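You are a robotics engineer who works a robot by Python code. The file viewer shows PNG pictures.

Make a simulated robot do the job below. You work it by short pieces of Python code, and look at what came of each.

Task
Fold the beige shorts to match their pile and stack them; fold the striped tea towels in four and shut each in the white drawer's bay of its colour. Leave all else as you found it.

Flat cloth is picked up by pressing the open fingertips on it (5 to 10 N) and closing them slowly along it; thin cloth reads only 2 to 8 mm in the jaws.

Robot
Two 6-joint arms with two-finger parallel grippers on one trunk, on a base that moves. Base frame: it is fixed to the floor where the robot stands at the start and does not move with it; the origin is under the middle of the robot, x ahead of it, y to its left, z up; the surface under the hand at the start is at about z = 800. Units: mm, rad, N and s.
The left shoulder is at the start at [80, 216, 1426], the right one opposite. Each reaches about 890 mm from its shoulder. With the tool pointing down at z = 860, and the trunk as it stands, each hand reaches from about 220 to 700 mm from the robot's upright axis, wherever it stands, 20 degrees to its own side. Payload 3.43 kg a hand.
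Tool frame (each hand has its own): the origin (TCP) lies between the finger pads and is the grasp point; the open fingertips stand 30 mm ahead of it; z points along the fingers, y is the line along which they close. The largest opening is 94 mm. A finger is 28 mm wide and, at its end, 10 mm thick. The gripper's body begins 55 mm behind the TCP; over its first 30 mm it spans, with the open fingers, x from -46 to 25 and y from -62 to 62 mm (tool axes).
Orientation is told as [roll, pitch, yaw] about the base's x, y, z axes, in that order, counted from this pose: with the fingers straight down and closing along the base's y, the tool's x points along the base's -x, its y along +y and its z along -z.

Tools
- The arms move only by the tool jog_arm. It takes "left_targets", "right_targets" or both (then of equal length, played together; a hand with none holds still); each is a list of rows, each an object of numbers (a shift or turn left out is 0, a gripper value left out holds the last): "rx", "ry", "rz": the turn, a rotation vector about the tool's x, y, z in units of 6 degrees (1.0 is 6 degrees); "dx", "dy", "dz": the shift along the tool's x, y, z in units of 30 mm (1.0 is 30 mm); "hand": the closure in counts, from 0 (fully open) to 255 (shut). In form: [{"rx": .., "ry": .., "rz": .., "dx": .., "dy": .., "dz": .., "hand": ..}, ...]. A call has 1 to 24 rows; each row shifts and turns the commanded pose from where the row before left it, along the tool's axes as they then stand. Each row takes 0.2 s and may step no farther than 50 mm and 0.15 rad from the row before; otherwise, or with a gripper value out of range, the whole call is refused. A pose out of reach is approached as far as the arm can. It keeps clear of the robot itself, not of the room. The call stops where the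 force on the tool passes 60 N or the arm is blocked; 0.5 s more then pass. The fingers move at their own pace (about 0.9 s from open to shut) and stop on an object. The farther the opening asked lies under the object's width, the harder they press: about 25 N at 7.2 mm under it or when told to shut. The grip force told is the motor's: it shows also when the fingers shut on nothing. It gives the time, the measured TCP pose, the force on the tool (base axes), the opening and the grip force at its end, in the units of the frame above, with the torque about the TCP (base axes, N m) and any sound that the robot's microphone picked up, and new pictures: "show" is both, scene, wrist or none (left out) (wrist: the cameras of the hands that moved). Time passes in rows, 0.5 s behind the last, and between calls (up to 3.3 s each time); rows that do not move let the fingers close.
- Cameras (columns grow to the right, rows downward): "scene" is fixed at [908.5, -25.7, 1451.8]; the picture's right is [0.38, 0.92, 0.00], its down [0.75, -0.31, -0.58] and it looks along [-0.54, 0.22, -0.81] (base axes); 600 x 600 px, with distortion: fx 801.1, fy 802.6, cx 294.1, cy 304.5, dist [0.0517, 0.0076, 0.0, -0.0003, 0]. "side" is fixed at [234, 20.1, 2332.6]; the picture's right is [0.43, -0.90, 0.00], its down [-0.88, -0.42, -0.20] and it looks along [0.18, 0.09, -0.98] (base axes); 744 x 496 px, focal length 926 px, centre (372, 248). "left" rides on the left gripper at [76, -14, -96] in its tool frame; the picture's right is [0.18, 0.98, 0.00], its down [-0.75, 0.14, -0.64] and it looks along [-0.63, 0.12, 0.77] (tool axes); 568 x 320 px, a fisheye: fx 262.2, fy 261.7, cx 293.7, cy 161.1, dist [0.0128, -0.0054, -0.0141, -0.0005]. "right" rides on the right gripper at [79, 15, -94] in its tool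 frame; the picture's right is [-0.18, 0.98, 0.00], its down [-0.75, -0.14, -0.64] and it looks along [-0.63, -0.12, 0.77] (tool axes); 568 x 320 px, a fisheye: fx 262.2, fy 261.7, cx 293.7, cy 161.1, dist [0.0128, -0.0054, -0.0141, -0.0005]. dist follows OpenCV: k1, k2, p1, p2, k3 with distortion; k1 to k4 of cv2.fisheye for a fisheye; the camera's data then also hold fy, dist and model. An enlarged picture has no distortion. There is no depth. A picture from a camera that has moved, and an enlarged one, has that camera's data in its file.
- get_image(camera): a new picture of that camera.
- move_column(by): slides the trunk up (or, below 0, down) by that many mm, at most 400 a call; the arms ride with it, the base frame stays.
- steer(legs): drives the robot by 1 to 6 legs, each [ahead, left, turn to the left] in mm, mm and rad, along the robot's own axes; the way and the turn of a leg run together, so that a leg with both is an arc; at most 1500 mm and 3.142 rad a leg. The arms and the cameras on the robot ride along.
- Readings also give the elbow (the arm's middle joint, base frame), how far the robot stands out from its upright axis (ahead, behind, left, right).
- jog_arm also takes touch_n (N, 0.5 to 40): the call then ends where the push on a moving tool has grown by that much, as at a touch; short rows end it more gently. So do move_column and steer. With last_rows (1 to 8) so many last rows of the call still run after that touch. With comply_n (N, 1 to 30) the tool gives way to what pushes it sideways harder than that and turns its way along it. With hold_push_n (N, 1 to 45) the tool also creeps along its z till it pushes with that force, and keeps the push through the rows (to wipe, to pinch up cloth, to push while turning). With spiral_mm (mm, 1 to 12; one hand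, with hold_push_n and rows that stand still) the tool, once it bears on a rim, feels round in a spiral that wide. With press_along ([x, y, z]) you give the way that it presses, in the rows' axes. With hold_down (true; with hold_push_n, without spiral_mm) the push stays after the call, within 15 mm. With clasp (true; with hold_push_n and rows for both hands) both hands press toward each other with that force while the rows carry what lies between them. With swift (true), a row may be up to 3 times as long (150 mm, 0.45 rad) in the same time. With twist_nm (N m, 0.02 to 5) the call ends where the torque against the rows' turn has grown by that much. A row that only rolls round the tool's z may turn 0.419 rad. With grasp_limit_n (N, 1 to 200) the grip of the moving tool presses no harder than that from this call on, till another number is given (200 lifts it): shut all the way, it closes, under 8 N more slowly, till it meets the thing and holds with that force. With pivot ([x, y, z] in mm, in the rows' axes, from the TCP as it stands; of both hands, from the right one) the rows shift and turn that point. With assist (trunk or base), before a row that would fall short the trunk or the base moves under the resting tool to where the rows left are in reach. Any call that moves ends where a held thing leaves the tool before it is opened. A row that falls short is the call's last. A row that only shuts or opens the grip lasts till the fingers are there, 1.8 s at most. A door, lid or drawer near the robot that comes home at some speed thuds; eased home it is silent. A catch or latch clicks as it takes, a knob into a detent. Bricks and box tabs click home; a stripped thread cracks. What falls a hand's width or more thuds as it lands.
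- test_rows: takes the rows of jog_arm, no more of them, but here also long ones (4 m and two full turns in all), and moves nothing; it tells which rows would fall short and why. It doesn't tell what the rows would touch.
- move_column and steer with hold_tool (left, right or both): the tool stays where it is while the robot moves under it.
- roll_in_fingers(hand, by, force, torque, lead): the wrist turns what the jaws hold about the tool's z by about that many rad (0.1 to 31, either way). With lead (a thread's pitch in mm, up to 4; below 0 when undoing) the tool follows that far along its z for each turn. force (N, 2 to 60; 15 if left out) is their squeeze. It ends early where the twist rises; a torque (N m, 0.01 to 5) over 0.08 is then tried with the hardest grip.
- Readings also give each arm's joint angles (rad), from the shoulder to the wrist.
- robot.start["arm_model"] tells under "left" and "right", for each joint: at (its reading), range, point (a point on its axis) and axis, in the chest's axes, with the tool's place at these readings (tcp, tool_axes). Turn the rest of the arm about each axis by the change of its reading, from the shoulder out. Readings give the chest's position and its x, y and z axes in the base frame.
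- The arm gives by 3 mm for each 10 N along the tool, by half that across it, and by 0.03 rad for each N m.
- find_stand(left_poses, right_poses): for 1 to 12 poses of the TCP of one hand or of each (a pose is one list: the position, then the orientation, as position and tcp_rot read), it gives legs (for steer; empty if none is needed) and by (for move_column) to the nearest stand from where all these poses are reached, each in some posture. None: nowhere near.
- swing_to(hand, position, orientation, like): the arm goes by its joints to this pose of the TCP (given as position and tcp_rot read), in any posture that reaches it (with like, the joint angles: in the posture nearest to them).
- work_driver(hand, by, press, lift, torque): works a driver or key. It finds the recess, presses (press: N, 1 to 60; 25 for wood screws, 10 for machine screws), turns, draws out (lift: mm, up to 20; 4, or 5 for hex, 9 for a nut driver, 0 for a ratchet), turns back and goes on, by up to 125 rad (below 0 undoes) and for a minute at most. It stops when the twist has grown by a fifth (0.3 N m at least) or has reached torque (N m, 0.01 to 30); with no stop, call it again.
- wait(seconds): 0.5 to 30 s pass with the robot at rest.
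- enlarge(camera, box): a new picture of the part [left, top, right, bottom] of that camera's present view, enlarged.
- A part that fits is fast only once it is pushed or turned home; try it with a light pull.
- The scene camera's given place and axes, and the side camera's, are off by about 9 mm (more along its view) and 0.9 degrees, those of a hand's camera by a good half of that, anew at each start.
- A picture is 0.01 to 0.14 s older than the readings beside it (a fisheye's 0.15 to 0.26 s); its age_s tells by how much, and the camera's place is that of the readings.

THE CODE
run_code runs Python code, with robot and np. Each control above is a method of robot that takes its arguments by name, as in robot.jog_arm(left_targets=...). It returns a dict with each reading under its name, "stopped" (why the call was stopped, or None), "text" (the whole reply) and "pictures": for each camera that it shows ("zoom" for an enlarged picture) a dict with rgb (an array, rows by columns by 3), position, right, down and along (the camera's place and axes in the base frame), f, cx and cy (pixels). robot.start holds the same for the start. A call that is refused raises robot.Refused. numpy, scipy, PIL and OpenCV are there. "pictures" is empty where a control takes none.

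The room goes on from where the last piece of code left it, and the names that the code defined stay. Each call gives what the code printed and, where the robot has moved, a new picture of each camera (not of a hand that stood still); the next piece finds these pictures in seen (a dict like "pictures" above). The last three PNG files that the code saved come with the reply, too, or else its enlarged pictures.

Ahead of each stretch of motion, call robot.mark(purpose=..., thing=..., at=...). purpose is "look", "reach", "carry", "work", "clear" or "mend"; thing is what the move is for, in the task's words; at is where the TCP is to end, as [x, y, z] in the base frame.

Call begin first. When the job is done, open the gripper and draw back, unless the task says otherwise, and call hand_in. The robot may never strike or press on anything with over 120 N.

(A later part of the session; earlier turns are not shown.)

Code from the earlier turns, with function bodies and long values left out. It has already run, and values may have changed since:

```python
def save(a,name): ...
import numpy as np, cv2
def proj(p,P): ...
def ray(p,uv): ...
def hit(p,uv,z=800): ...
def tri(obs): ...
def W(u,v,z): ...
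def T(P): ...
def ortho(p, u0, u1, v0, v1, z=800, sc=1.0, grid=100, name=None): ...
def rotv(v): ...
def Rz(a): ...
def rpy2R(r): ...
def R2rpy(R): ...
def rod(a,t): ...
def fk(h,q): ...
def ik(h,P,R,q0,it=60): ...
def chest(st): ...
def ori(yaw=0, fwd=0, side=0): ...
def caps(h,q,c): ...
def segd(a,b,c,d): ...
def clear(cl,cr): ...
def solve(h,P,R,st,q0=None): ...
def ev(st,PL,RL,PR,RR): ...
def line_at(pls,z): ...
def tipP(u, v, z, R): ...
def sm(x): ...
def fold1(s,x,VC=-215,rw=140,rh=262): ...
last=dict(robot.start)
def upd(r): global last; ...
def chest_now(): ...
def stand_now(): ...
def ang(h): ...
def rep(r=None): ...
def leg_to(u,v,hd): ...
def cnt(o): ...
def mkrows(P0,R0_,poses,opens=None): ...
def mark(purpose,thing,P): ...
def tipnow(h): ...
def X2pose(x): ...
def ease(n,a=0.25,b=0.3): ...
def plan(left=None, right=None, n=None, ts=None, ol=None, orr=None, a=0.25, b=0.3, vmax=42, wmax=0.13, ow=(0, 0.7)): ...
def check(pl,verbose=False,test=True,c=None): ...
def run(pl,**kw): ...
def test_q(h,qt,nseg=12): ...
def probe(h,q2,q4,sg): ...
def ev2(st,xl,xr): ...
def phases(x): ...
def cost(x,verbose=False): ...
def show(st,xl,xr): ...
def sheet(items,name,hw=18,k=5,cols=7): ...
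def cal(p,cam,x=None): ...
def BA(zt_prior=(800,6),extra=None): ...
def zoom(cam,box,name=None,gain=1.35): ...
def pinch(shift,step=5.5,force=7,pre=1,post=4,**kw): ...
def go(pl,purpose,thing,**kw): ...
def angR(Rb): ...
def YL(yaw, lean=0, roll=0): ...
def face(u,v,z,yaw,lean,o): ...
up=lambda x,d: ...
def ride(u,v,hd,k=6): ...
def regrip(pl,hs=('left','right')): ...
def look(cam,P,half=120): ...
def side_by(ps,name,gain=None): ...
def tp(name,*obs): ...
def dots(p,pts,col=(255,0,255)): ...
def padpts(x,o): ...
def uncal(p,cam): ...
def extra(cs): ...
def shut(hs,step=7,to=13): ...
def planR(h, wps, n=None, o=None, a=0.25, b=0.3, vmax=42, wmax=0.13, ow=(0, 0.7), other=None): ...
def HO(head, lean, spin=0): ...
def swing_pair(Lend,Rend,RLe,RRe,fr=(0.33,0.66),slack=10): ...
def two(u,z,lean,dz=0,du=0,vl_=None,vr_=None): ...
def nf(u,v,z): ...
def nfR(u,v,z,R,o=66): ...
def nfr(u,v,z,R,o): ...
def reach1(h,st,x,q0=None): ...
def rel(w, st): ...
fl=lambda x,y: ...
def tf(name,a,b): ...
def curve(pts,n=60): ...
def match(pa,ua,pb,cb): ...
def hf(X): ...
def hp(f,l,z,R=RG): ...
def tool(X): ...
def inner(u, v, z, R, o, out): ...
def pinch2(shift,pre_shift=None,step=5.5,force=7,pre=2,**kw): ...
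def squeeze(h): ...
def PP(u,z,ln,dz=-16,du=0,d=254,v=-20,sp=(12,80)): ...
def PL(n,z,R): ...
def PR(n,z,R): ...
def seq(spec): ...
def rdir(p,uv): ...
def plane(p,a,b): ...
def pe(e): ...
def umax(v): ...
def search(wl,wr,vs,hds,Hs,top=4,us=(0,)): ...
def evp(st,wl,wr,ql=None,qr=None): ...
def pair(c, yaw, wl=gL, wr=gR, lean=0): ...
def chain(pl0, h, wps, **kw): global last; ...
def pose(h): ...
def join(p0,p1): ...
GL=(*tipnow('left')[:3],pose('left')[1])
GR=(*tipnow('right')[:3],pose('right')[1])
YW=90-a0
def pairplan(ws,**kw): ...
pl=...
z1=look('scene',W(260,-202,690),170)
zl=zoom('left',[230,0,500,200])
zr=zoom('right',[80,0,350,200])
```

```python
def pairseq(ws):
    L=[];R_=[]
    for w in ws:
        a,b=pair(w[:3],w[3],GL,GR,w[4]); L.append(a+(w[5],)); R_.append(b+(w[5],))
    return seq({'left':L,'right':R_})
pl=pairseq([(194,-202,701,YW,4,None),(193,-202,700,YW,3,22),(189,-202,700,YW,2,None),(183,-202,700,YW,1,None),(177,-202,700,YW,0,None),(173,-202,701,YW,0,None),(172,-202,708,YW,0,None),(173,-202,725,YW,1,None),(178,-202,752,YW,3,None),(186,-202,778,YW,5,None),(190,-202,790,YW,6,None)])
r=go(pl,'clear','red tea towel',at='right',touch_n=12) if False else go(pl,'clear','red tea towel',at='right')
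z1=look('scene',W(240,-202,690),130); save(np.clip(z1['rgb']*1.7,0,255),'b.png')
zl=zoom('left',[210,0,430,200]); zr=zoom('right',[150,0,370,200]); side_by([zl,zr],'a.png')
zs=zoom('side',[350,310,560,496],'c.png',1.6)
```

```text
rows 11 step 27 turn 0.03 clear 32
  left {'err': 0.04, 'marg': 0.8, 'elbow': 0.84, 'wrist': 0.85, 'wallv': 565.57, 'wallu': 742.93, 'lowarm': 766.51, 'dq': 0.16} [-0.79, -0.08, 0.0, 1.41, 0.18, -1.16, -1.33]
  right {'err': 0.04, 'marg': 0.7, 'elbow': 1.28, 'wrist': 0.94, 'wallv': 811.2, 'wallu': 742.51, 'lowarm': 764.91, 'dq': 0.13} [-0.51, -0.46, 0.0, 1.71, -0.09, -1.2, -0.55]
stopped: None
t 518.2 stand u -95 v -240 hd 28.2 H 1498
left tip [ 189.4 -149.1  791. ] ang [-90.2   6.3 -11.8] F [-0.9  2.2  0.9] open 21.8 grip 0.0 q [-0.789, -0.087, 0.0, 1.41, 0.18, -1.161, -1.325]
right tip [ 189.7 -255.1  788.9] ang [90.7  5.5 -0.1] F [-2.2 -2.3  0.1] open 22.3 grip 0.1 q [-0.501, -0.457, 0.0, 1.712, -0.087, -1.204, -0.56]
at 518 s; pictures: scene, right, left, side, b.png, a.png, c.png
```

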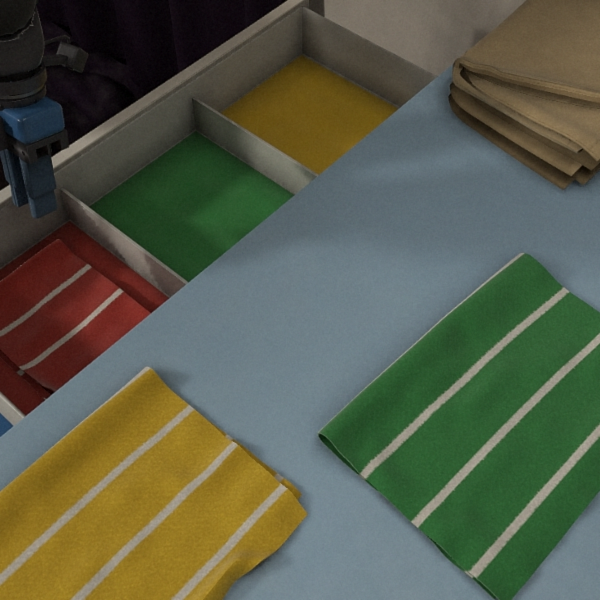

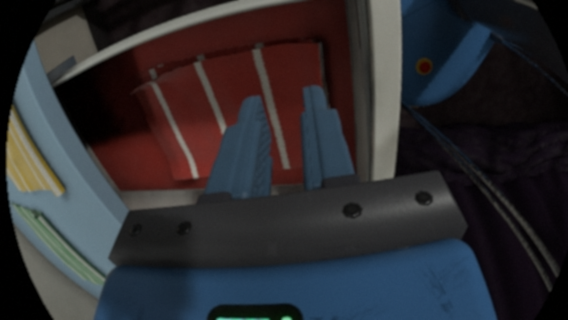

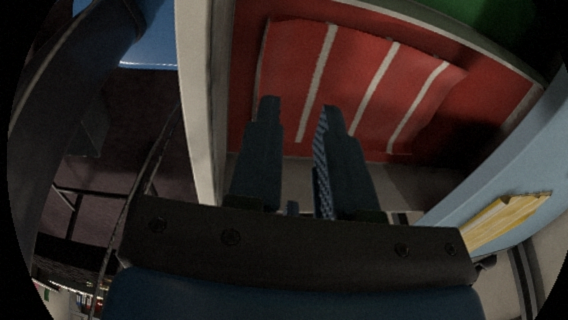

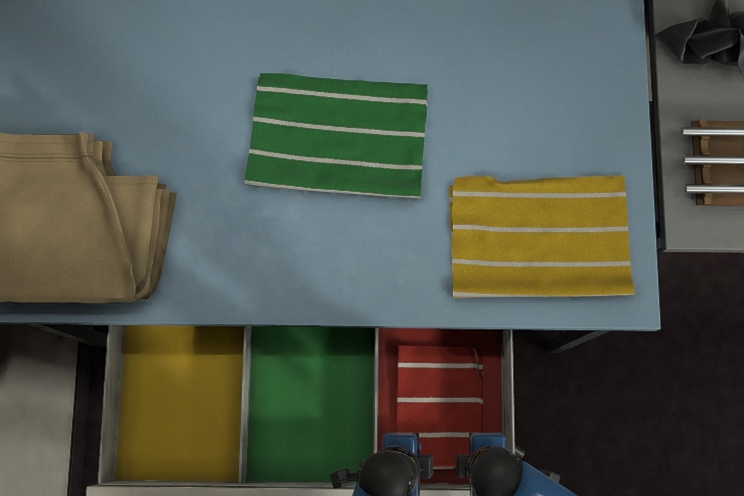

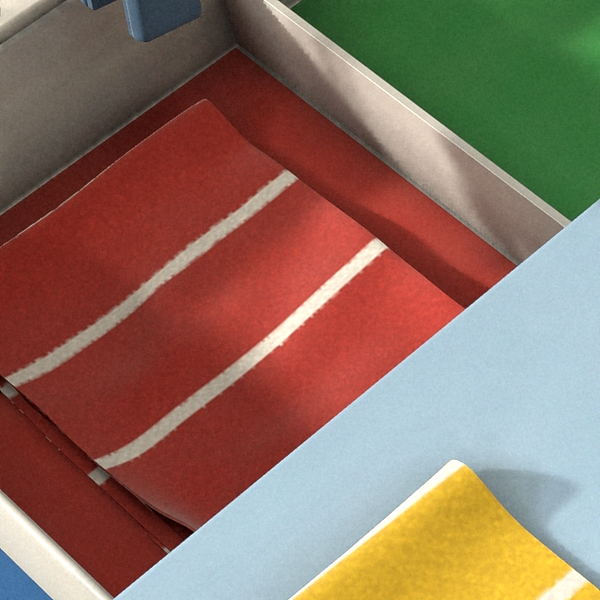

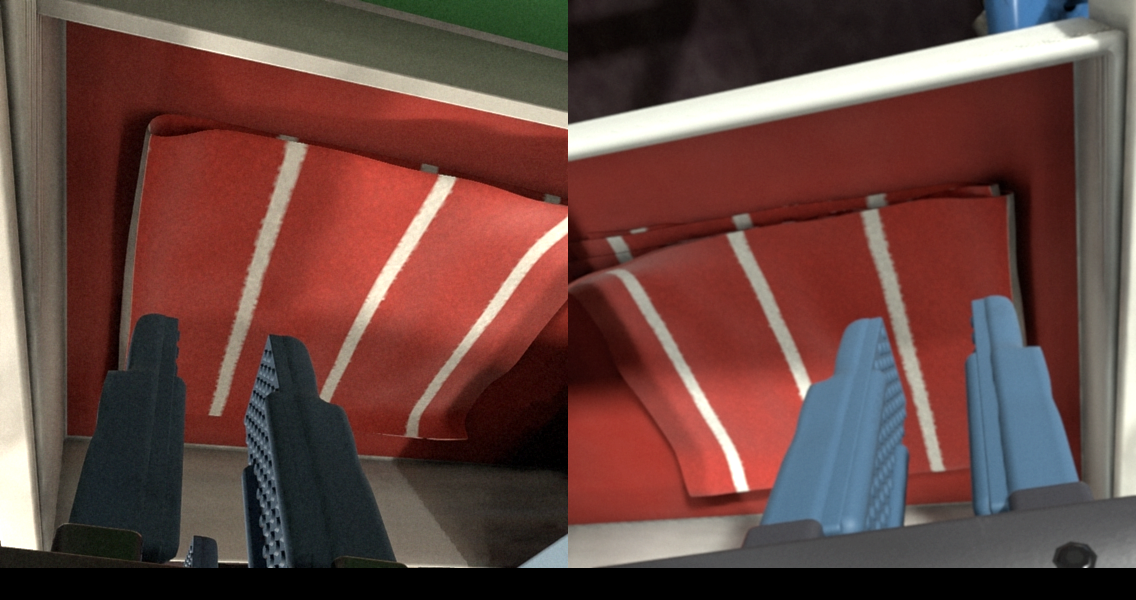

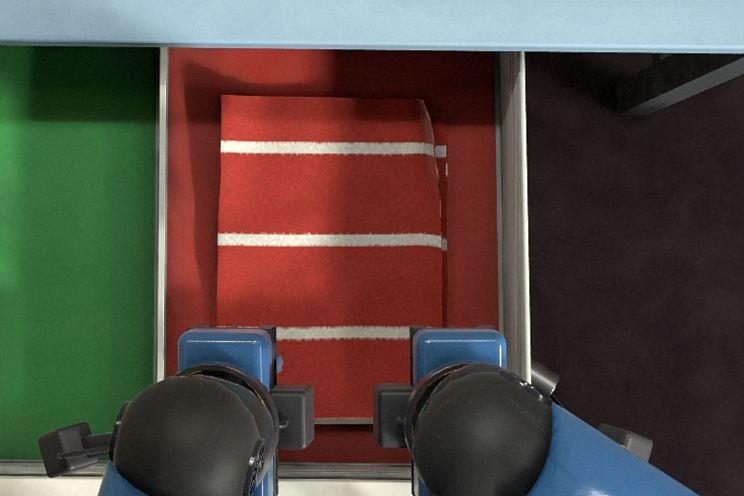

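```python
S=stand_now(); ST=(S[0],S[1],np.degrees(S[2]),S[3]); print(ST)
for H in (1200,1240,1280):
    for ln in (30,35,40,45):
        q,e,m,low=reach1('left',(*ST[:3],H),(660,-16,803+14*np.sin(np.radians(ln)),HO(-4.4,ln,0)),np.array([-.45,.9,0,.8,0,-1,0.]))
        print(H,ln,round(e,1),round(float(m),2),round(low),np.round(q,2).tolist())
for H in (1200,1240,1280):
    for ln in (6,10,14):
        print(H,ln,end=' '); pe(evp((*ST[:3],H),(447,-16,806,HO(-4.4,ln,0)),(585,-26.5,803,HO(-4.4,0,180))))
print('yellow')
for ln in (8,14,20):
    print('near lean',ln)
    wr=(482,-365,805,HO(1.4,ln,0)); wl=(620,-362,803,HO(1.4,0,-180))
    res=search(wl,wr,(-100,-150,-200,-250,-300),(-50,-40,-30,-20),(1200,1240,1280),top=5)
```

```text
(np.float64(-94.90255457463346), np.float64(-240.37369892567014), np.float64(28.24343267957551), np.float64(1498.2))
1200 30 191.6 0.22 972 [-0.48, 1.35, 0.0, 0.25, 0.06, -0.71, -0.12]
1200 35 0.0 0.36 843 [-0.48, 1.09, 0.0, 0.4, 0.07, -0.88, -0.11]
1200 40 0.0 0.6 832 [-0.48, 0.96, 0.0, 0.63, 0.07, -0.9, -0.12]
1200 45 0.0 0.72 820 [-0.48, 0.87, 0.0, 0.76, 0.09, -0.85, -0.12]
1240 30 174.2 0.62 971 [-0.48, 1.1, 0.0, 0.65, 0.04, -0.9, -0.09]
1240 35 233.4 0.22 988 [-0.48, 1.3, 0.0, 0.25, 0.09, -0.51, -0.15]
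1240 40 0.0 0.3 832 [-0.48, 1.04, 0.0, 0.34, 0.09, -0.69, -0.14]
1240 45 0.0 0.53 820 [-0.48, 0.91, 0.0, 0.57, 0.1, -0.69, -0.14]
1280 30 284.7 0.62 1044 [-0.48, 1.14, 0.0, 0.65, 0.04, -0.74, -0.1]
1280 35 28.1 0.36 858 [-0.48, 0.99, 0.0, 0.4, 0.06, -0.78, -0.11]
1280 40 182.1 0.62 952 [-0.48, 1.0, 0.0, 0.65, 0.04, -0.62, -0.09]
1280 45 131.9 0.62 907 [-0.48, 0.93, 0.0, 0.65, 0.03, -0.56, -0.07]
1200 6 {'err': 0.01, 'marg': 0.08, 'elb': 0.88, 'clear': 18.92, 'low': 881.13, 'inw': 0.5} [-0.5, 0.65, 0.0, 1.38, 0.01, -1.92, -0.07] [-0.13, 0.91, 0.0, 0.88, -0.0, -1.79, -2.44]
1200 10 {'err': 0.01, 'marg': 0.12, 'elb': 0.88, 'clear': 27.6, 'low': 869.77, 'inw': 0.49} [-0.49, 0.6, 0.0, 1.46, 0.01, -1.88, -0.07] [-0.13, 0.91, 0.0, 0.88, -0.0, -1.79, -2.44]
1200 14 {'err': 0.01, 'marg': 0.17, 'elb': 0.88, 'clear': 35.98, 'low': 859.21, 'inw': 0.49} [-0.49, 0.55, 0.0, 1.53, 0.02, -1.84, -0.07] [-0.13, 0.91, 0.0, 0.88, -0.0, -1.79, -2.44]
1240 6 {'err': 0.01, 'marg': 0.19, 'elb': 0.77, 'clear': 19.92, 'low': 912.73, 'inw': 0.5} [-0.5, 0.61, 0.0, 1.31, 0.01, -1.82, -0.07] [-0.13, 0.9, 0.0, 0.77, -0.0, -1.67, -2.44]
1240 10 {'err': 0.01, 'marg': 0.23, 'elb': 0.77, 'clear': 29.4, 'low': 901.33, 'inw': 0.49} [-0.49, 0.56, 0.0, 1.39, 0.01, -1.78, -0.07] [-0.13, 0.9, 0.0, 0.77, -0.0, -1.67, -2.44]
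1240 14 {'err': 0.01, 'marg': 0.27, 'elb': 0.77, 'clear': 38.68, 'low': 890.91, 'inw': 0.49} [-0.49, 0.51, 0.0, 1.46, 0.02, -1.73, -0.07] [-0.13, 0.9, 0.0, 0.77, -0.0, -1.67, -2.44]
1280 6 {'err': 0.03, 'marg': 0.3, 'elb': 0.61, 'clear': 21.17, 'low': 939.85, 'inw': 0.5} [-0.5, 0.59, 0.0, 1.22, 0.01, -1.71, -0.07] [-0.13, 0.92, 0.0, 0.61, -0.0, -1.52, -2.44]
1280 10 {'err': 0.04, 'marg': 0.34, 'elb': 0.61, 'clear': 31.66, 'low': 931.4, 'inw': 0.49} [-0.49, 0.54, 0.0, 1.31, 0.01, -1.67, -0.07] [-0.13, 0.92, 0.0, 0.61, -0.0, -1.52, -2.44]
1280 14 {'err': 0.0, 'marg': 0.39, 'elb': 0.61, 'clear': 42.08, 'low': 923.37, 'inw': 0.49} [-0.49, 0.49, 0.0, 1.38, 0.02, -1.62, -0.08] [-0.13, 0.92, 0.0, 0.61, -0.0, -1.52, -2.44]
yellow
near lean 8
[-112. -150.  -30. 1200.] {'err': 0.01, 'marg': 0.26, 'elb': 0.41, 'clear': 11.88, 'low': 923.38, 'inw': 0.54} [-0.05, 1.14, 0.0, 0.41, -0.0, -1.55, -2.54] [-0.54, 0.8, 0.0, 1.08, 0.0, -1.74, -0.01]
[-112. -150.  -40. 1240.] {'err': 0.04, 'marg': 0.33, 'elb': 0.62, 'clear': 7.01, 'low': 966.63, 'inw': 0.7} [0.15, 0.89, 0.0, 0.79, -0.0, -1.68, -2.57] [-0.7, 0.97, 0.0, 0.62, 0.0, -1.45, -0.02]
[-112. -150.  -40. 1200.] {'err': 0.04, 'marg': 0.21, 'elb': 0.76, 'clear': 5.74, 'low': 941.89, 'inw': 0.7} [0.15, 0.9, 0.0, 0.9, -0.0, -1.8, -2.57] [-0.7, 0.97, 0.0, 0.76, 0.0, -1.59, -0.02]
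[ -85 -200  -30 1280] {'err': 0.02, 'marg': 0.4, 'elb': 0.77, 'clear': 4.93, 'low': 954.19, 'inw': 0.63} [-0.01, 0.83, 0.0, 0.77, -0.0, -1.61, -2.59] [-0.63, 0.68, 0.0, 1.05, -0.01, -1.6, 0.08]
[ -85 -200  -30 1240] {'err': 0.01, 'marg': 0.27, 'elb': 0.9, 'clear': 3.56, 'low': 930.26, 'inw': 0.63} [-0.01, 0.83, 0.0, 0.9, -0.0, -1.73, -2.59] [-0.63, 0.7, 0.0, 1.15, -0.01, -1.71, 0.08]
near lean 14
[-112. -150.  -30. 1200.] {'err': 0.01, 'marg': 0.31, 'elb': 0.41, 'clear': 25.62, 'low': 900.12, 'inw': 0.54} [-0.05, 1.14, 0.0, 0.41, -0.0, -1.55, -2.54] [-0.54, 0.72, 0.0, 1.22, 0.0, -1.7, -0.01]
[-112. -150.  -40. 1280.] {'err': 0.04, 'marg': 0.43, 'elb': 0.63, 'clear': 22.04, 'low': 984.59, 'inw': 0.7} [0.15, 0.91, 0.0, 0.63, -0.0, -1.54, -2.57] [-0.7, 0.85, 0.0, 0.72, 0.01, -1.33, -0.03]
[-112. -150.  -40. 1240.] {'err': 0.04, 'marg': 0.33, 'elb': 0.79, 'clear': 18.93, 'low': 955.74, 'inw': 0.7} [0.15, 0.89, 0.0, 0.79, -0.0, -1.68, -2.57] [-0.7, 0.84, 0.0, 0.86, 0.01, -1.46, -0.02]
[ -85 -200  -20 1200] {'err': 0.01, 'marg': 0.16, 'elb': 0.62, 'clear': 18.78, 'low': 856.61, 'inw': 0.47} [-0.2, 1.04, 0.0, 0.62, -0.0, -1.65, -2.57] [-0.47, 0.54, 0.0, 1.55, -0.02, -1.84, 0.09]
[ -85 -200  -30 1280] {'err': 0.02, 'marg': 0.4, 'elb': 0.77, 'clear': 17.26, 'low': 938.73, 'inw': 0.63} [-0.01, 0.83, 0.0, 0.77, -0.0, -1.61, -2.59] [-0.63, 0.6, 0.0, 1.19, -0.02, -1.54, 0.08]
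near lean 20
[-112. -150.  -30. 1200.] {'err': 0.01, 'marg': 0.37, 'elb': 0.41, 'clear': 36.79, 'low': 880.28, 'inw': 0.54} [-0.05, 1.14, 0.0, 0.41, -0.0, -1.55, -2.54] [-0.54, 0.64, 0.0, 1.34, 0.0, -1.63, -0.01]
[-112. -150.  -40. 1280.] {'err': 0.0, 'marg': 0.43, 'elb': 0.63, 'clear': 32.17, 'low': 960.75, 'inw': 0.7} [0.15, 0.91, 0.0, 0.63, -0.0, -1.54, -2.57] [-0.7, 0.74, 0.0, 0.91, 0.01, -1.3, -0.03]
[-128. -100.  -50. 1200.] {'err': 0.01, 'marg': 0.24, 'elb': 0.62, 'clear': 29.73, 'low': 947.81, 'inw': 0.77} [0.3, 0.93, 0.0, 0.84, -0.0, -1.77, -2.55] [-0.77, 1.02, 0.0, 0.62, 0.05, -1.29, -0.13]
[-112. -150.  -40. 1240.] {'err': 0.04, 'marg': 0.33, 'elb': 0.79, 'clear': 28.51, 'low': 934.7, 'inw': 0.7} [0.15, 0.89, 0.0, 0.79, -0.0, -1.68, -2.57] [-0.7, 0.74, 0.0, 1.03, 0.01, -1.42, -0.03]
[ -85 -200  -20 1200] {'err': 0.01, 'marg': 0.24, 'elb': 0.62, 'clear': 28.3, 'low': 842.42, 'inw': 0.48} [-0.2, 1.04, 0.0, 0.62, -0.0, -1.65, -2.57] [-0.48, 0.47, 0.0, 1.64, -0.04, -1.76, 0.09]
at 518 s; pictures: none, as the robot has not moved
```

```python
AG=-4.4
pl=planR('left',[(250,-115,822,ori(-68,13,-7)),(370,-60,848,ori(-30,22,-2)),(485,-22,848,HO(AG,28,0))],o=60,ow=(0.1,0.7),
   other=('right',[(275,-250,825,ori(110,6,0)),(420,-220,855,ori(145,4,0)),(550,-185,858,HO(AG,0,180))],60))
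for h in pl['rows']:
    for r_ in pl['rows'][h]:
        if 'hand' in r_: r_['hand']=min(r_['hand'],195)
for H in (1400,1300,1215): pe(evp((*ST[:3],H),(485,-22,848,HO(AG,28,0)),(550,-185,858,HO(AG,0,180))))
check(pl)
```

```text
{'err': 0.0, 'marg': 0.32, 'elb': 1.17, 'clear': 64.14, 'low': 1002.69, 'inw': 0.49} [-0.49, 0.43, 0.0, 1.17, 0.04, -1.11, -0.08] [0.08, 0.47, 0.0, 1.22, -0.0, -1.69, -2.65]
{'err': 0.0, 'marg': 0.03, 'elb': 1.45, 'clear': 64.14, 'low': 936.77, 'inw': 0.49} [-0.49, 0.44, 0.0, 1.45, 0.04, -1.41, -0.07] [0.08, 0.51, 0.0, 1.46, -0.0, -1.97, -2.65]
{'err': 0.02, 'marg': -0.18, 'elb': 1.59, 'clear': 64.16, 'low': 867.25, 'inw': 0.49} [-0.49, 0.52, 0.0, 1.61, 0.04, -1.64, -0.06] [0.08, 0.61, 0.0, 1.59, -0.0, -2.19, -2.65]
rows 16 step 31 turn 0.13 clear 33
  left {'err': 0.02, 'marg': 0.6, 'elbow': 0.64, 'wrist': 0.7, 'wallv': 548.76, 'wallu': 499.02, 'lowarm': 856.05, 'dq': 0.13} [-0.49, 0.55, 0.0, 0.64, 0.05, -0.7, -0.11]
  right {'err': 0.02, 'marg': 0.35, 'elbow': 0.79, 'wrist': 1.21, 'wallv': 714.49, 'wallu': 350.38, 'lowarm': 855.61, 'dq': 0.19} [0.08, 0.54, 0.0, 0.79, -0.0, -1.33, -2.65]
  test: every row is in reach
at 518 s; pictures: scene, side
```

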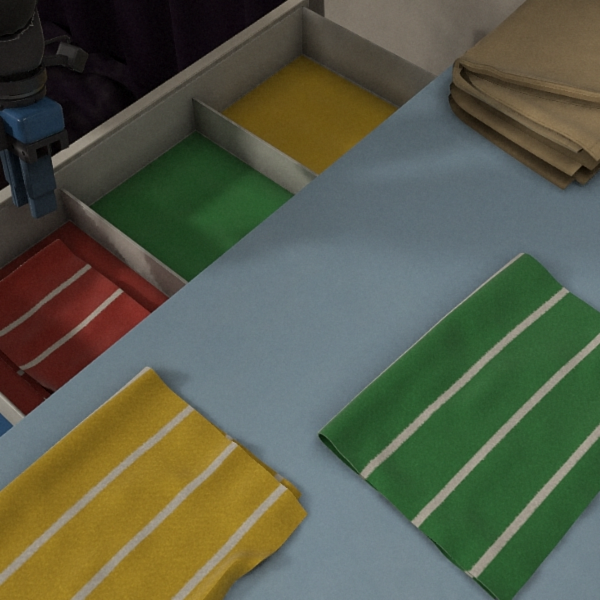

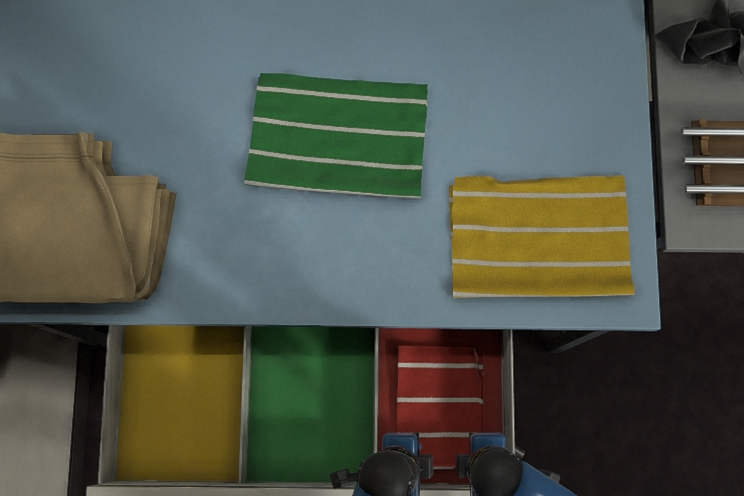

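```python
wR=(615,-180,850,HO(20,17,180+AG-20)); wL=(485,-22,848,HO(AG,28,0))
for H in (1498,1350,1215): pe(evp((*ST[:3],H),wL,wR))
pl=planR('left',[(250,-115,822,ori(-68,13,-7)),(370,-60,848,ori(-30,22,-2)),wL],o=60,ow=(0.1,0.7),
   other=('right',[(285,-250,825,ori(110,9,1)),(450,-220,850,ori(145,14,3)),wR],60))
for h in pl['rows']:
    for r_ in pl['rows'][h]:
        if 'hand' in r_: r_['hand']=min(r_['hand'],195)
ok=all(evp((*ST[:3],H),wL,wR)['marg']>0.08 and evp((*ST[:3],H),wL,wR)['err']<1 for H in (1498,1215))
if ok:
    r=go(pl,'reach','green tea towel',at='left')
    if r and not r['stopped']:
        r=upd(robot.move_column(by=-283,hold_tool='both')); rep(r)
```

```text
{'err': 0.03, 'marg': 0.32, 'elb': 0.64, 'clear': 94.07, 'low': 1015.49, 'inw': 0.49} [-0.49, 0.55, 0.0, 0.64, 0.05, -0.7, -0.11] [0.11, 0.54, 0.0, 0.72, -0.01, -0.97, -2.68]
{'err': 0.0, 'marg': 0.32, 'elb': 1.33, 'clear': 94.08, 'low': 968.81, 'inw': 0.49} [-0.49, 0.42, 0.0, 1.33, 0.04, -1.26, -0.08] [0.11, 0.45, 0.0, 1.34, -0.01, -1.5, -2.69]
{'err': 0.02, 'marg': 0.14, 'elb': 1.6, 'clear': 94.1, 'low': 867.25, 'inw': 0.49} [-0.49, 0.52, 0.0, 1.61, 0.04, -1.64, -0.06] [0.11, 0.56, 0.0, 1.6, -0.01, -1.86, -2.69]
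rows 16 step 38 turn 0.13 clear 34
  left {'err': 0.02, 'marg': 0.6, 'elbow': 0.64, 'wrist': 0.7, 'wallv': 548.76, 'wallu': 499.02, 'lowarm': 856.05, 'dq': 0.13} [-0.49, 0.55, 0.0, 0.64, 0.05, -0.7, -0.11]
  right {'err': 0.03, 'marg': 0.32, 'elbow': 0.72, 'wrist': 0.96, 'wallv': 720.4, 'wallu': 323.21, 'lowarm': 855.54, 'dq': 0.19} [0.11, 0.54, 0.0, 0.72, -0.01, -0.96, -2.68]
stopped: None
t 522.0 stand u -95 v -240 hd 28.2 H 1498
left tip [485.1 -23.  846.8] ang [-5.  27.8 -2.4] F [-0.9  1.  -0.5] open 58.8 grip 0.0 q [-0.497, 0.557, 0.0, 0.621, 0.054, -0.693, -0.106]
right tip [ 615.  -180.9  852. ] ang [176.1  16.1   5.8] F [-1.1 -1.9 -1.2] open 59.0 grip 0.1 q [0.113, 0.534, 0.0, 0.742, -0.016, -0.977, -2.672]
stopped: None
t 526.8 stand u -95 v -240 hd 28.2 H 1214
left tip [485.9 -22.5 847.1] ang [-5.  27.8 -2.4] F [-0.7  1.  -0.1] open 58.8 grip 0.0 q [-0.496, 0.524, 0.0, 1.602, 0.035, -1.641, -0.063]
right tip [ 615.8 -180.8  851.7] ang [176.   16.1   5.8] F [-2.6 -1.4 -1.6] open 59.0 grip 0.0 q [0.113, 0.567, 0.0, 1.6, -0.014, -1.871, -2.684]
at 527 s; pictures: scene, right, left, side
```

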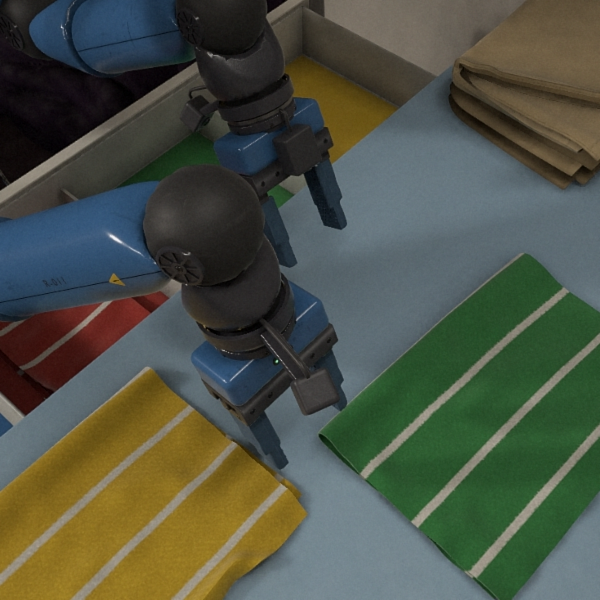

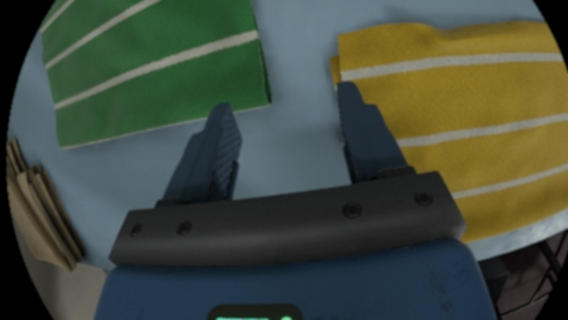

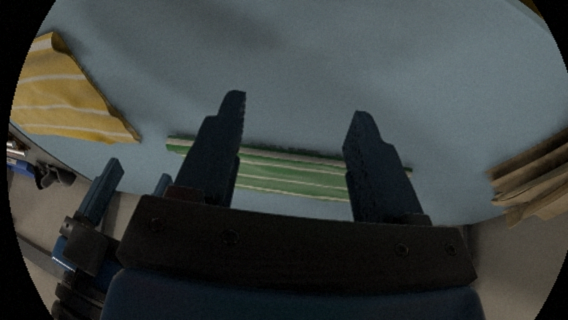

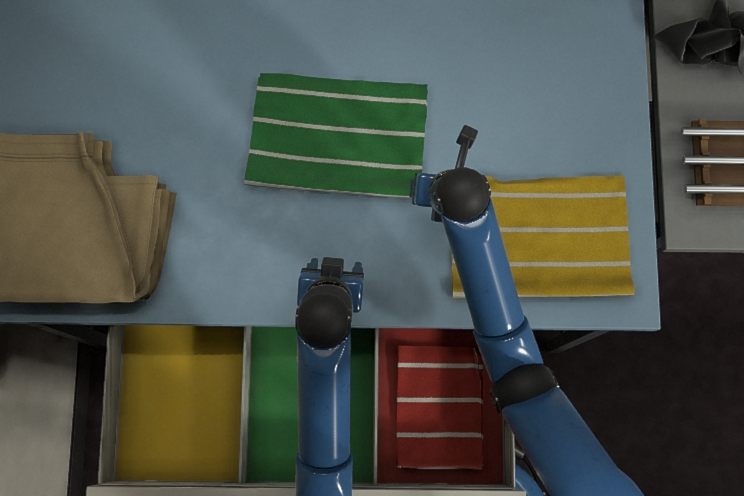

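```python
def corner(u,v,z,hd,ln,spin=0):
    # tip pose that puts the fingertips' near corners at (u,v,z)
    e=np.array([np.cos(np.radians(hd)),np.sin(np.radians(hd))]); k=14*np.cos(np.radians(ln))
    return (u+k*e[0],v+k*e[1],z+14*np.sin(np.radians(ln)),HO(hd,ln,spin))
pl=planR('left',[corner(590,-16,838,AG,34),corner(634,-14.7,822,AG,37),corner(641,-14.7,804,AG,37)],a=0.25,b=0.45,vmax=32)
r=go(pl,'reach','green tea towel')
zl=zoom('left',[190,20,420,200],'a.png',1.7)
z1=look('scene',W(641,-15,815),90); save(np.clip(z1['rgb']*1.5,0,255),'b.png')
```

```text
rows 8 step 30 turn 0.04 clear 33
  left {'err': 0.04, 'marg': 0.4, 'elbow': 0.58, 'wrist': 0.91, 'wallv': 541.13, 'wallu': 333.86, 'lowarm': 839.71, 'dq': 0.21} [-0.48, 0.98, 0.0, 0.58, 0.07, -0.91, -0.11]
stopped: None
t 529.1 stand u -95 v -240 hd 28.2 H 1214
left tip [651.6 -15.7 812.2] ang [-5.7 36.7 -3.3] F [-0.3  1.2  0.1] open 58.8 grip 0.0 q [-0.48, 0.974, 0.0, 0.585, 0.068, -0.918, -0.115]
right tip [ 615.6 -180.9  851. ] ang [176.   16.1   5.6] F [-2.6 -1.4 -1.7] open 59.0 grip 0.1 q [0.113, 0.565, 0.0, 1.6, -0.014, -1.869, -2.684]
at 529 s; pictures: scene, left, side, a.png, b.png
```

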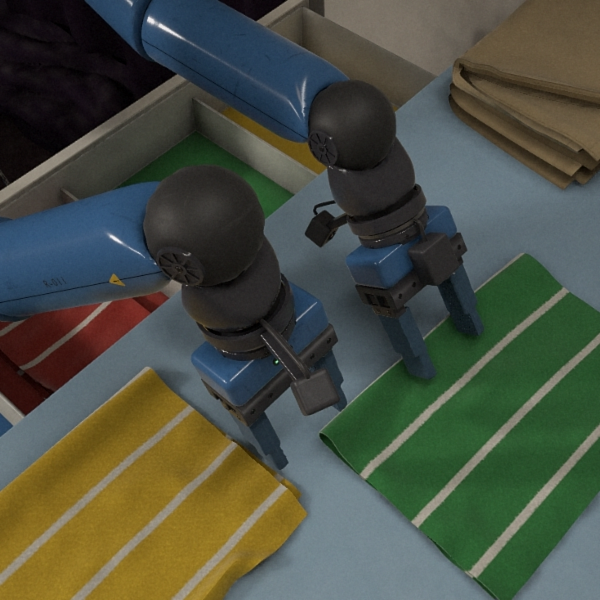

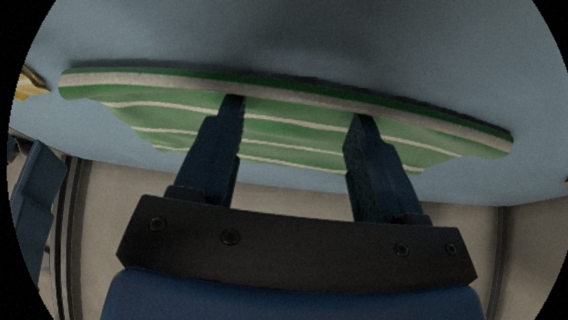

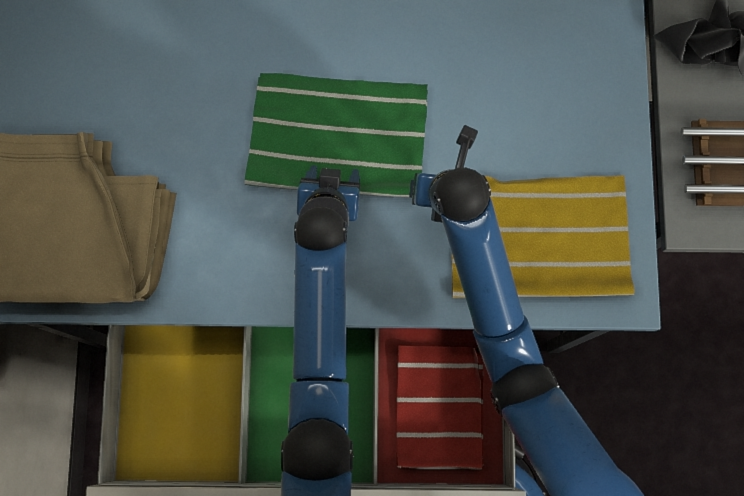

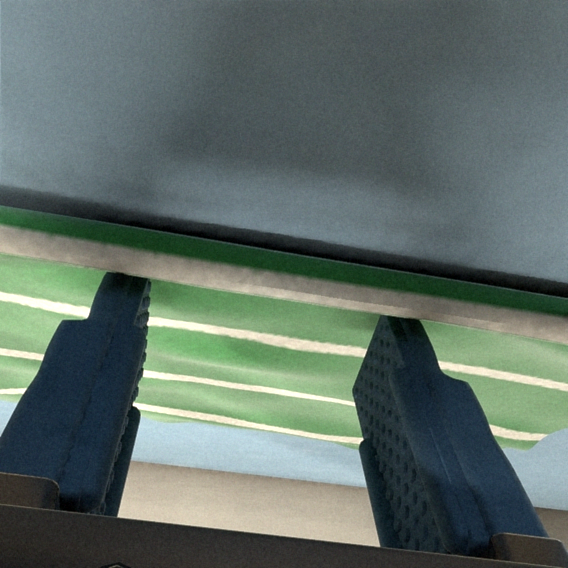

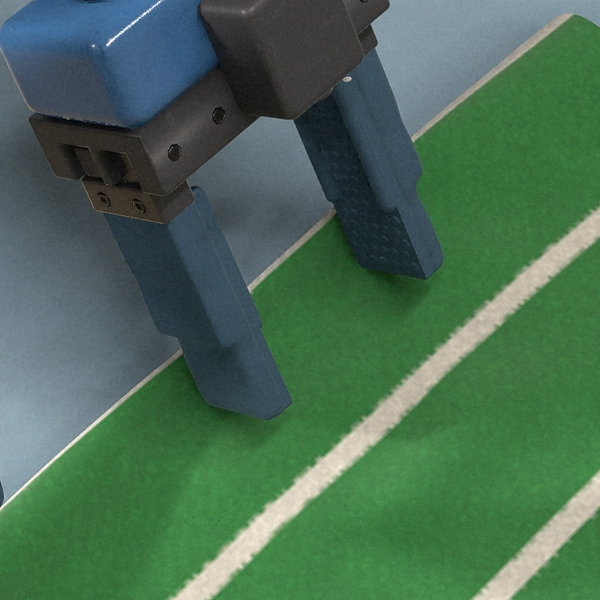

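```python
P,R=pose('left'); c0=T(P+30*R[:,2]+14*R[:,0]); print('corner',c0)
ss=[0,0,0]+list(ease(14,0.3,0.3))
ws=[corner(c0[0]-204*s,c0[1]+1.0*s,c0[2],AG,37-25*s)+(None,) for s in ss]
pl=seq({'left':ws})
dn=HO(AG,25,0).T@np.array([0,0,-1.]); print(dn)
r=go(pl,'work','green tea towel',hold_push_n=5,press_along=[float(x) for x in dn])
ZG=zoom('side',[220,170,460,345],'a.png',1.5)
z1=look('scene',W(520,-15,805),200); save(np.clip(z1['rgb']*1.4,0,255),'b.png')
```

```text
corner [640.4 -14.8 803.8]
[0.4 0.  0.9]
rows 17 step 17 turn 0.04 clear 41
  left {'err': 0.01, 'marg': 0.19, 'elbow': 0.59, 'wrist': 0.92, 'wallv': 541.26, 'wallu': 334.47, 'lowarm': 839.5, 'dq': 0.1} [-0.49, 0.57, 0.0, 1.46, 0.02, -1.82, -0.07]
stopped: None
t 532.9 stand u -95 v -240 hd 28.2 H 1214
left tip [452.5 -14.5 805.3] ang [-4.5 12.  -1. ] F [-2.3  2.1  0.9] open 58.8 grip 0.0 q [-0.489, 0.574, 0.0, 1.447, 0.019, -1.81, -0.073]
right tip [ 615.6 -180.8  851.1] ang [176.   16.1   5.8] F [-3.5 -2.6  0.2] open 59.0 grip 0.1 q [0.113, 0.567, 0.0, 1.6, -0.014, -1.869, -2.684]
at 533 s; pictures: scene, left, side, a.png, b.png
```

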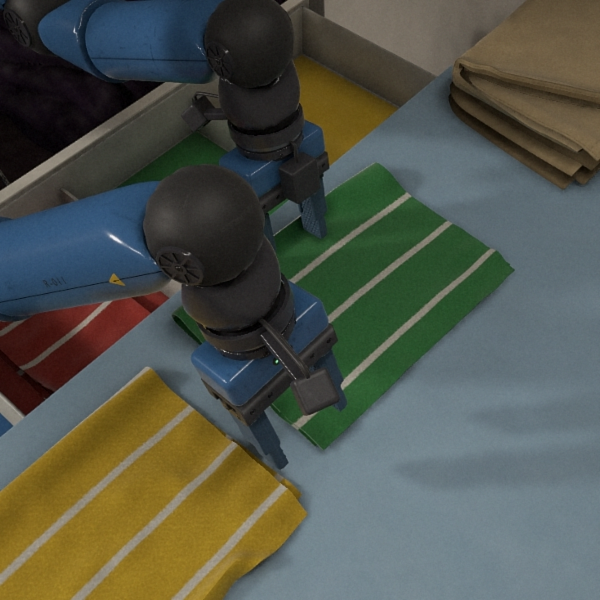

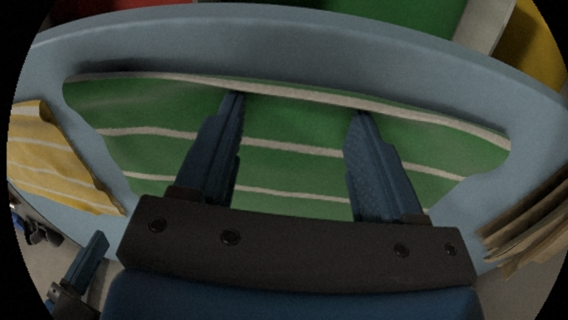

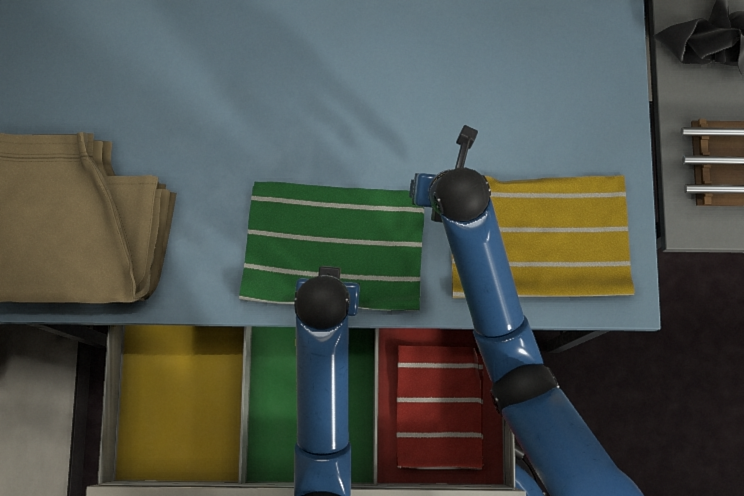

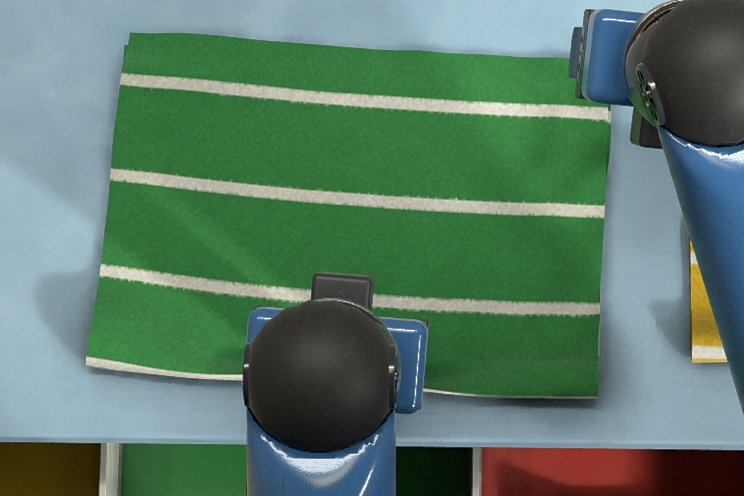

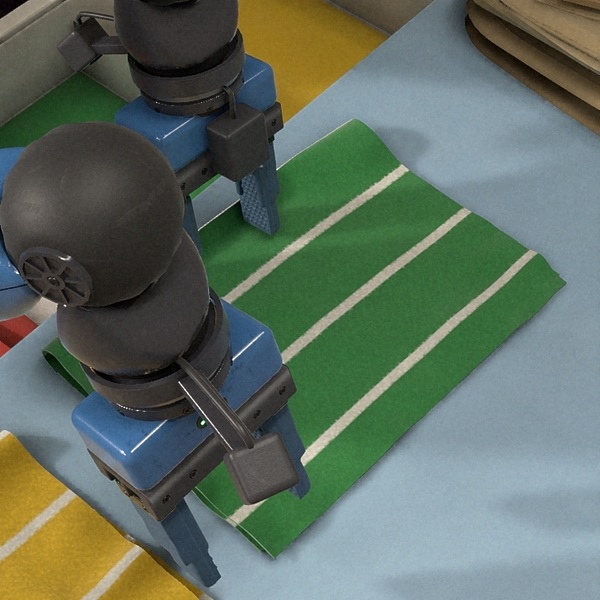

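```python
a=T(hit(ZG,(86,366),807)); b=T(hit(ZG,(598,399),807)); c=T(hit(ZG,(130,33),803)); d=T(hit(z1,(275,558),803)); c2=T(hit(z1,(566,283),803))
print(a,b,c,c2,d)
for y in (175,270): pass
l=T(hit(ZG,(121,80),803)); r_=T(hit(ZG,(610,114),803)); print('far stripe ends',l,r_,(l+r_)/2)
l2=T(hit(ZG,(100,271),803)); r2=T(hit(ZG,(599,310),803)); print('near stripe ends',l2,r2,(l2+r2)/2)
print('near mid',(a+b)/2,'far edge mid',T(hit(ZG,(372,47),803)))
pL=cal(robot.get_image(camera='left')['pictures']['left'],'left'); print('near edge at hand',T(hit(pL,(300,86),804)))
```

```text
[438.2 135.9 807. ] [ 422.3 -161.1  807. ] [639.5 118.1 803. ] [643.3 114.9 803. ] [ 626.6 -167.6  803. ]
far stripe ends [610.5 122.4 803. ] [ 593.1 -168.4  803. ] [601.8 -23.  803. ]
near stripe ends [495.  130.5 803. ] [ 475.2 -161.9  803. ] [485.1 -15.7 803. ]
near mid [430.3 -12.6 807. ] far edge mid [632.6 -26.5 803. ]
near edge at hand [428.7 -16.1 804. ]
at 533 s; pictures: none, as the robot has not moved
```

```python
RRg=HO(-3.8,0,180)
pl=planR('right',[(603,-70,845,HO(10,6,180-3.8-10)),(598,-27,825,HO(0,1,176.2)),(598,-23.0,804.6,RRg)],a=0.25,b=0.45,vmax=32)
r=go(pl,'reach','green tea towel')
if r and not r['stopped']:
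    mark('work','green tea towel',pose('right')[0])
    r=pinch2({'left':(0,0),'right':(0,0)},force=6,pre=3); rep(r)
zl=zoom('left',[215,20,395,170]); zr=zoom('right',[200,20,380,170]); side_by([zl,zr],'a.png')
z1=look('scene',W(525,-18,815),140); save(np.clip(z1['rgb']*1.5,0,255),'b.png')
```

```text
rows 8 step 31 turn 0.06 clear 36
  right {'err': 0.03, 'marg': 0.12, 'elbow': 0.73, 'wrist': 1.69, 'wallv': 552.55, 'wallu': 302.17, 'lowarm': 872.6, 'dq': 0.19} [-0.12, 0.96, 0.0, 0.73, -0.0, -1.69, -2.46]
stopped: None
t 534.9 stand u -95 v -240 hd 28.2 H 1214
left tip [452.5 -14.5 805.1] ang [-4.5 11.9 -1. ] F [-2.3  1.9  1.1] open 58.8 grip 0.1 q [-0.489, 0.574, 0.0, 1.447, 0.019, -1.812, -0.073]
right tip [596.7 -22.6 805.1] ang [176.4   0.1   0.1] F [ 0.3 -1.1  0. ] open 59.0 grip 0.0 q [-0.126, 0.953, 0.0, 0.752, 0.0, -1.702, -2.461]
stopped: None
t 540.4 stand u -96 v -241 hd 28.2 H 1214
left tip [452.9 -15.3 804.8] ang [-4.5 12.6 -1.2] F [0.3 0.5 6.3] open 9.6 grip 24.4 q [-0.489, 0.571, 0.0, 1.449, 0.023, -1.801, -0.073]
right tip [596.9 -22.4 802.4] ang [176.6   0.4   0.3] F [1.4 0.4 4.7] open 10.8 grip 23.4 q [-0.126, 0.953, 0.0, 0.742, 0.0, -1.686, -2.463]
at 540 s; pictures: scene, right, left, side, a.png, b.png
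```

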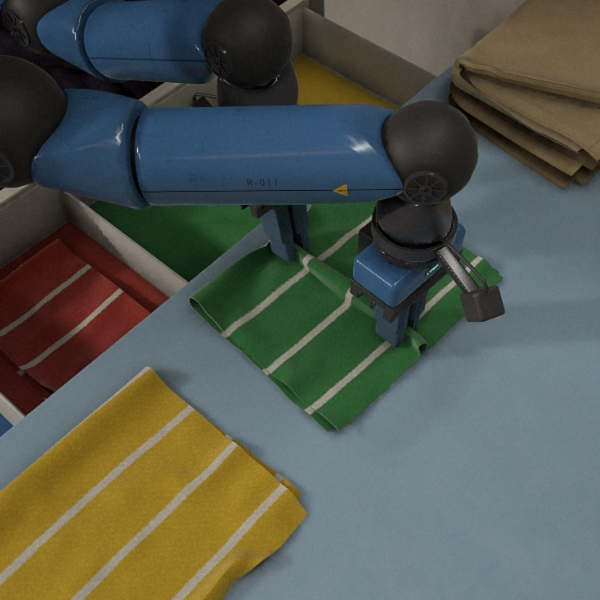

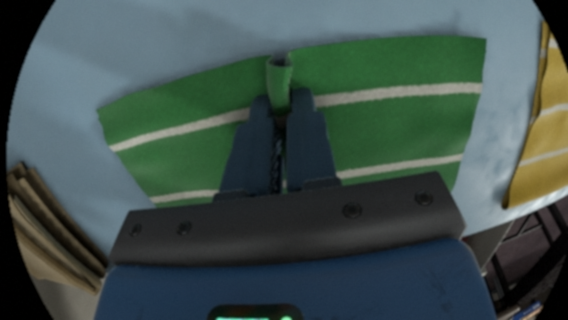

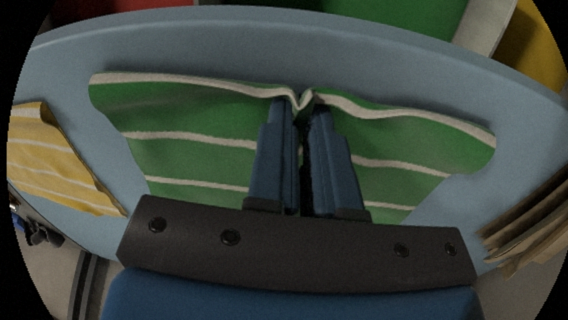

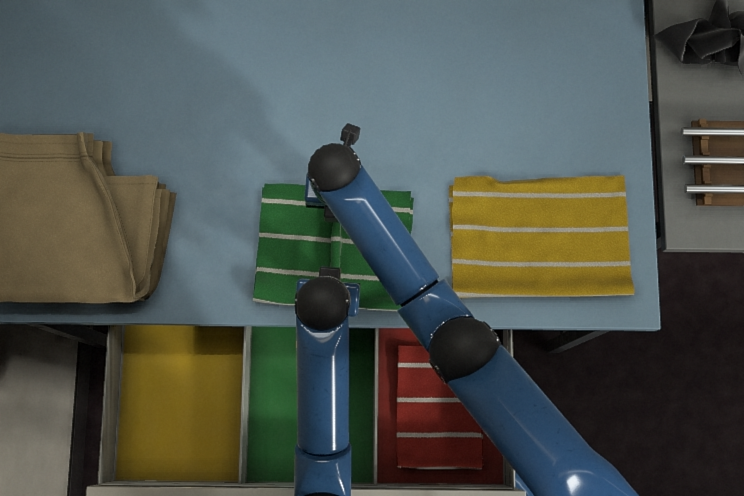

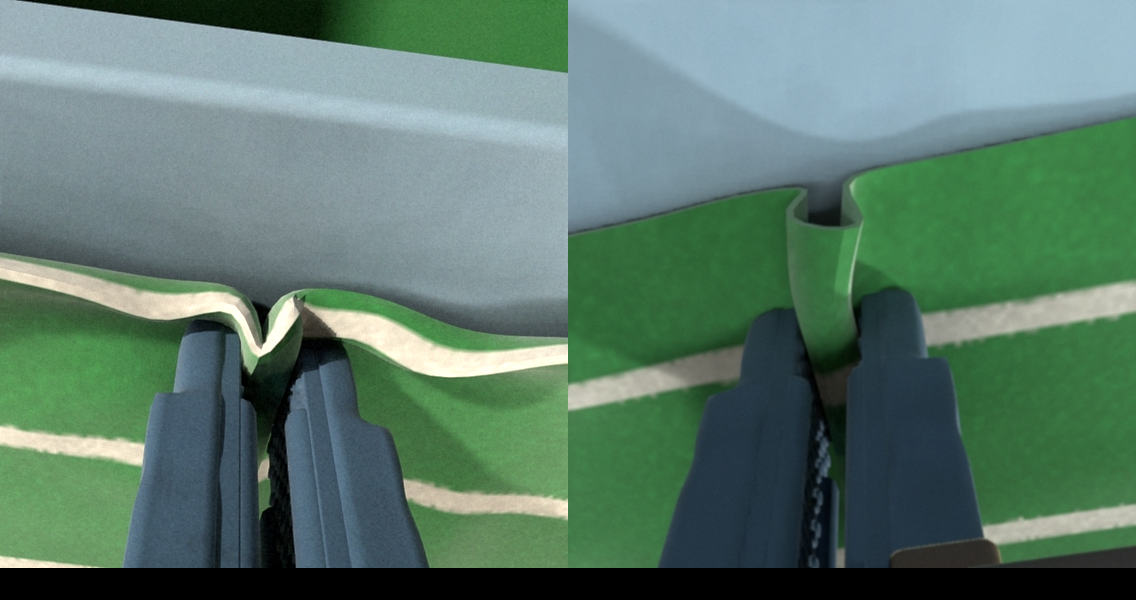

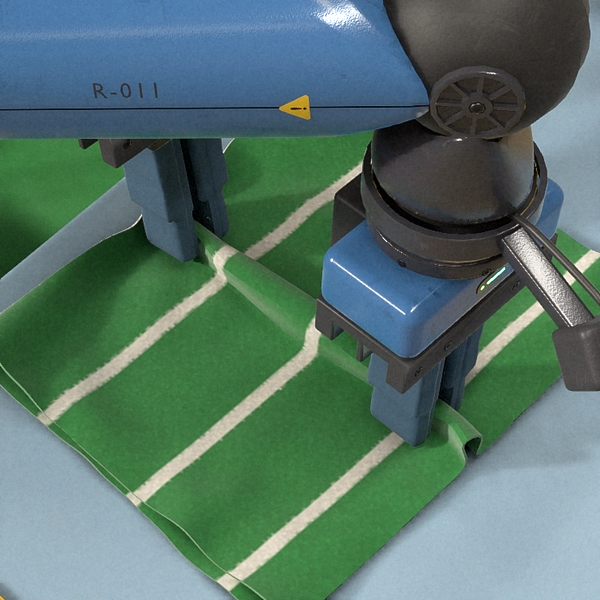

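```python
z1=look('scene',W(622,-24,810),32); save(np.clip(z1['rgb']*1.9,0,255),'b.png')
zr=zoom('right',[250,40,310,130],'a.png',2.0)
r=upd(robot.get_image(camera='left')); print(last['left_opening'],last['right_opening'],last['left_grip_force'],last['right_grip_force'])
```

```text
9.6 10.8 24.4 23.4
at 540 s; pictures: b.png, a.png
```

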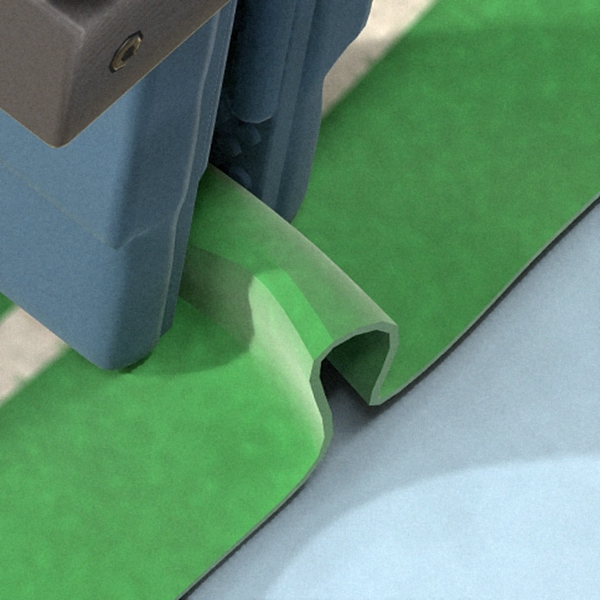

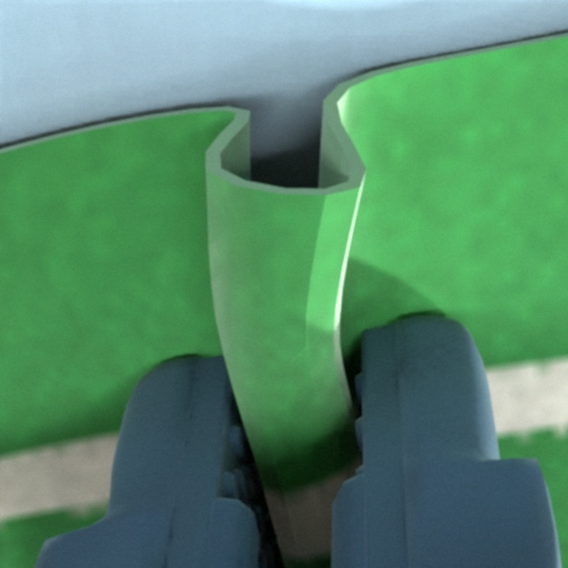

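```python
mark('work','green tea towel',pose('left')[0]+[0,0,170])
r=upd(robot.move_column(by=55)); rep(r)
z1=look('scene',W(540,-18,835),140); save(np.clip(z1['rgb']*1.5,0,255),'b.png')
zl=zoom('left',[200,0,400,200]); zr=zoom('right',[190,0,390,200]); side_by([zl,zr],'a.png')
```

```text
stopped: None
t 541.6 stand u -94 v -240 hd 28.2 H 1270
left tip [453.5 -14.8 855.8] ang [-4.5 12.3 -1.1] F [-1.7  0.   1.3] open 3.6 grip 9.6 q [-0.489, 0.567, 0.0, 1.442, 0.019, -1.792, -0.073]
right tip [597.1 -23.3 852.6] ang [176.6   0.    0.1] F [-3.2 -1.5  0.1] open 10.8 grip 23.5 q [-0.124, 0.953, 0.0, 0.726, 0.002, -1.677, -2.464]
at 542 s; pictures: scene, right, left, side, b.png, a.png
```

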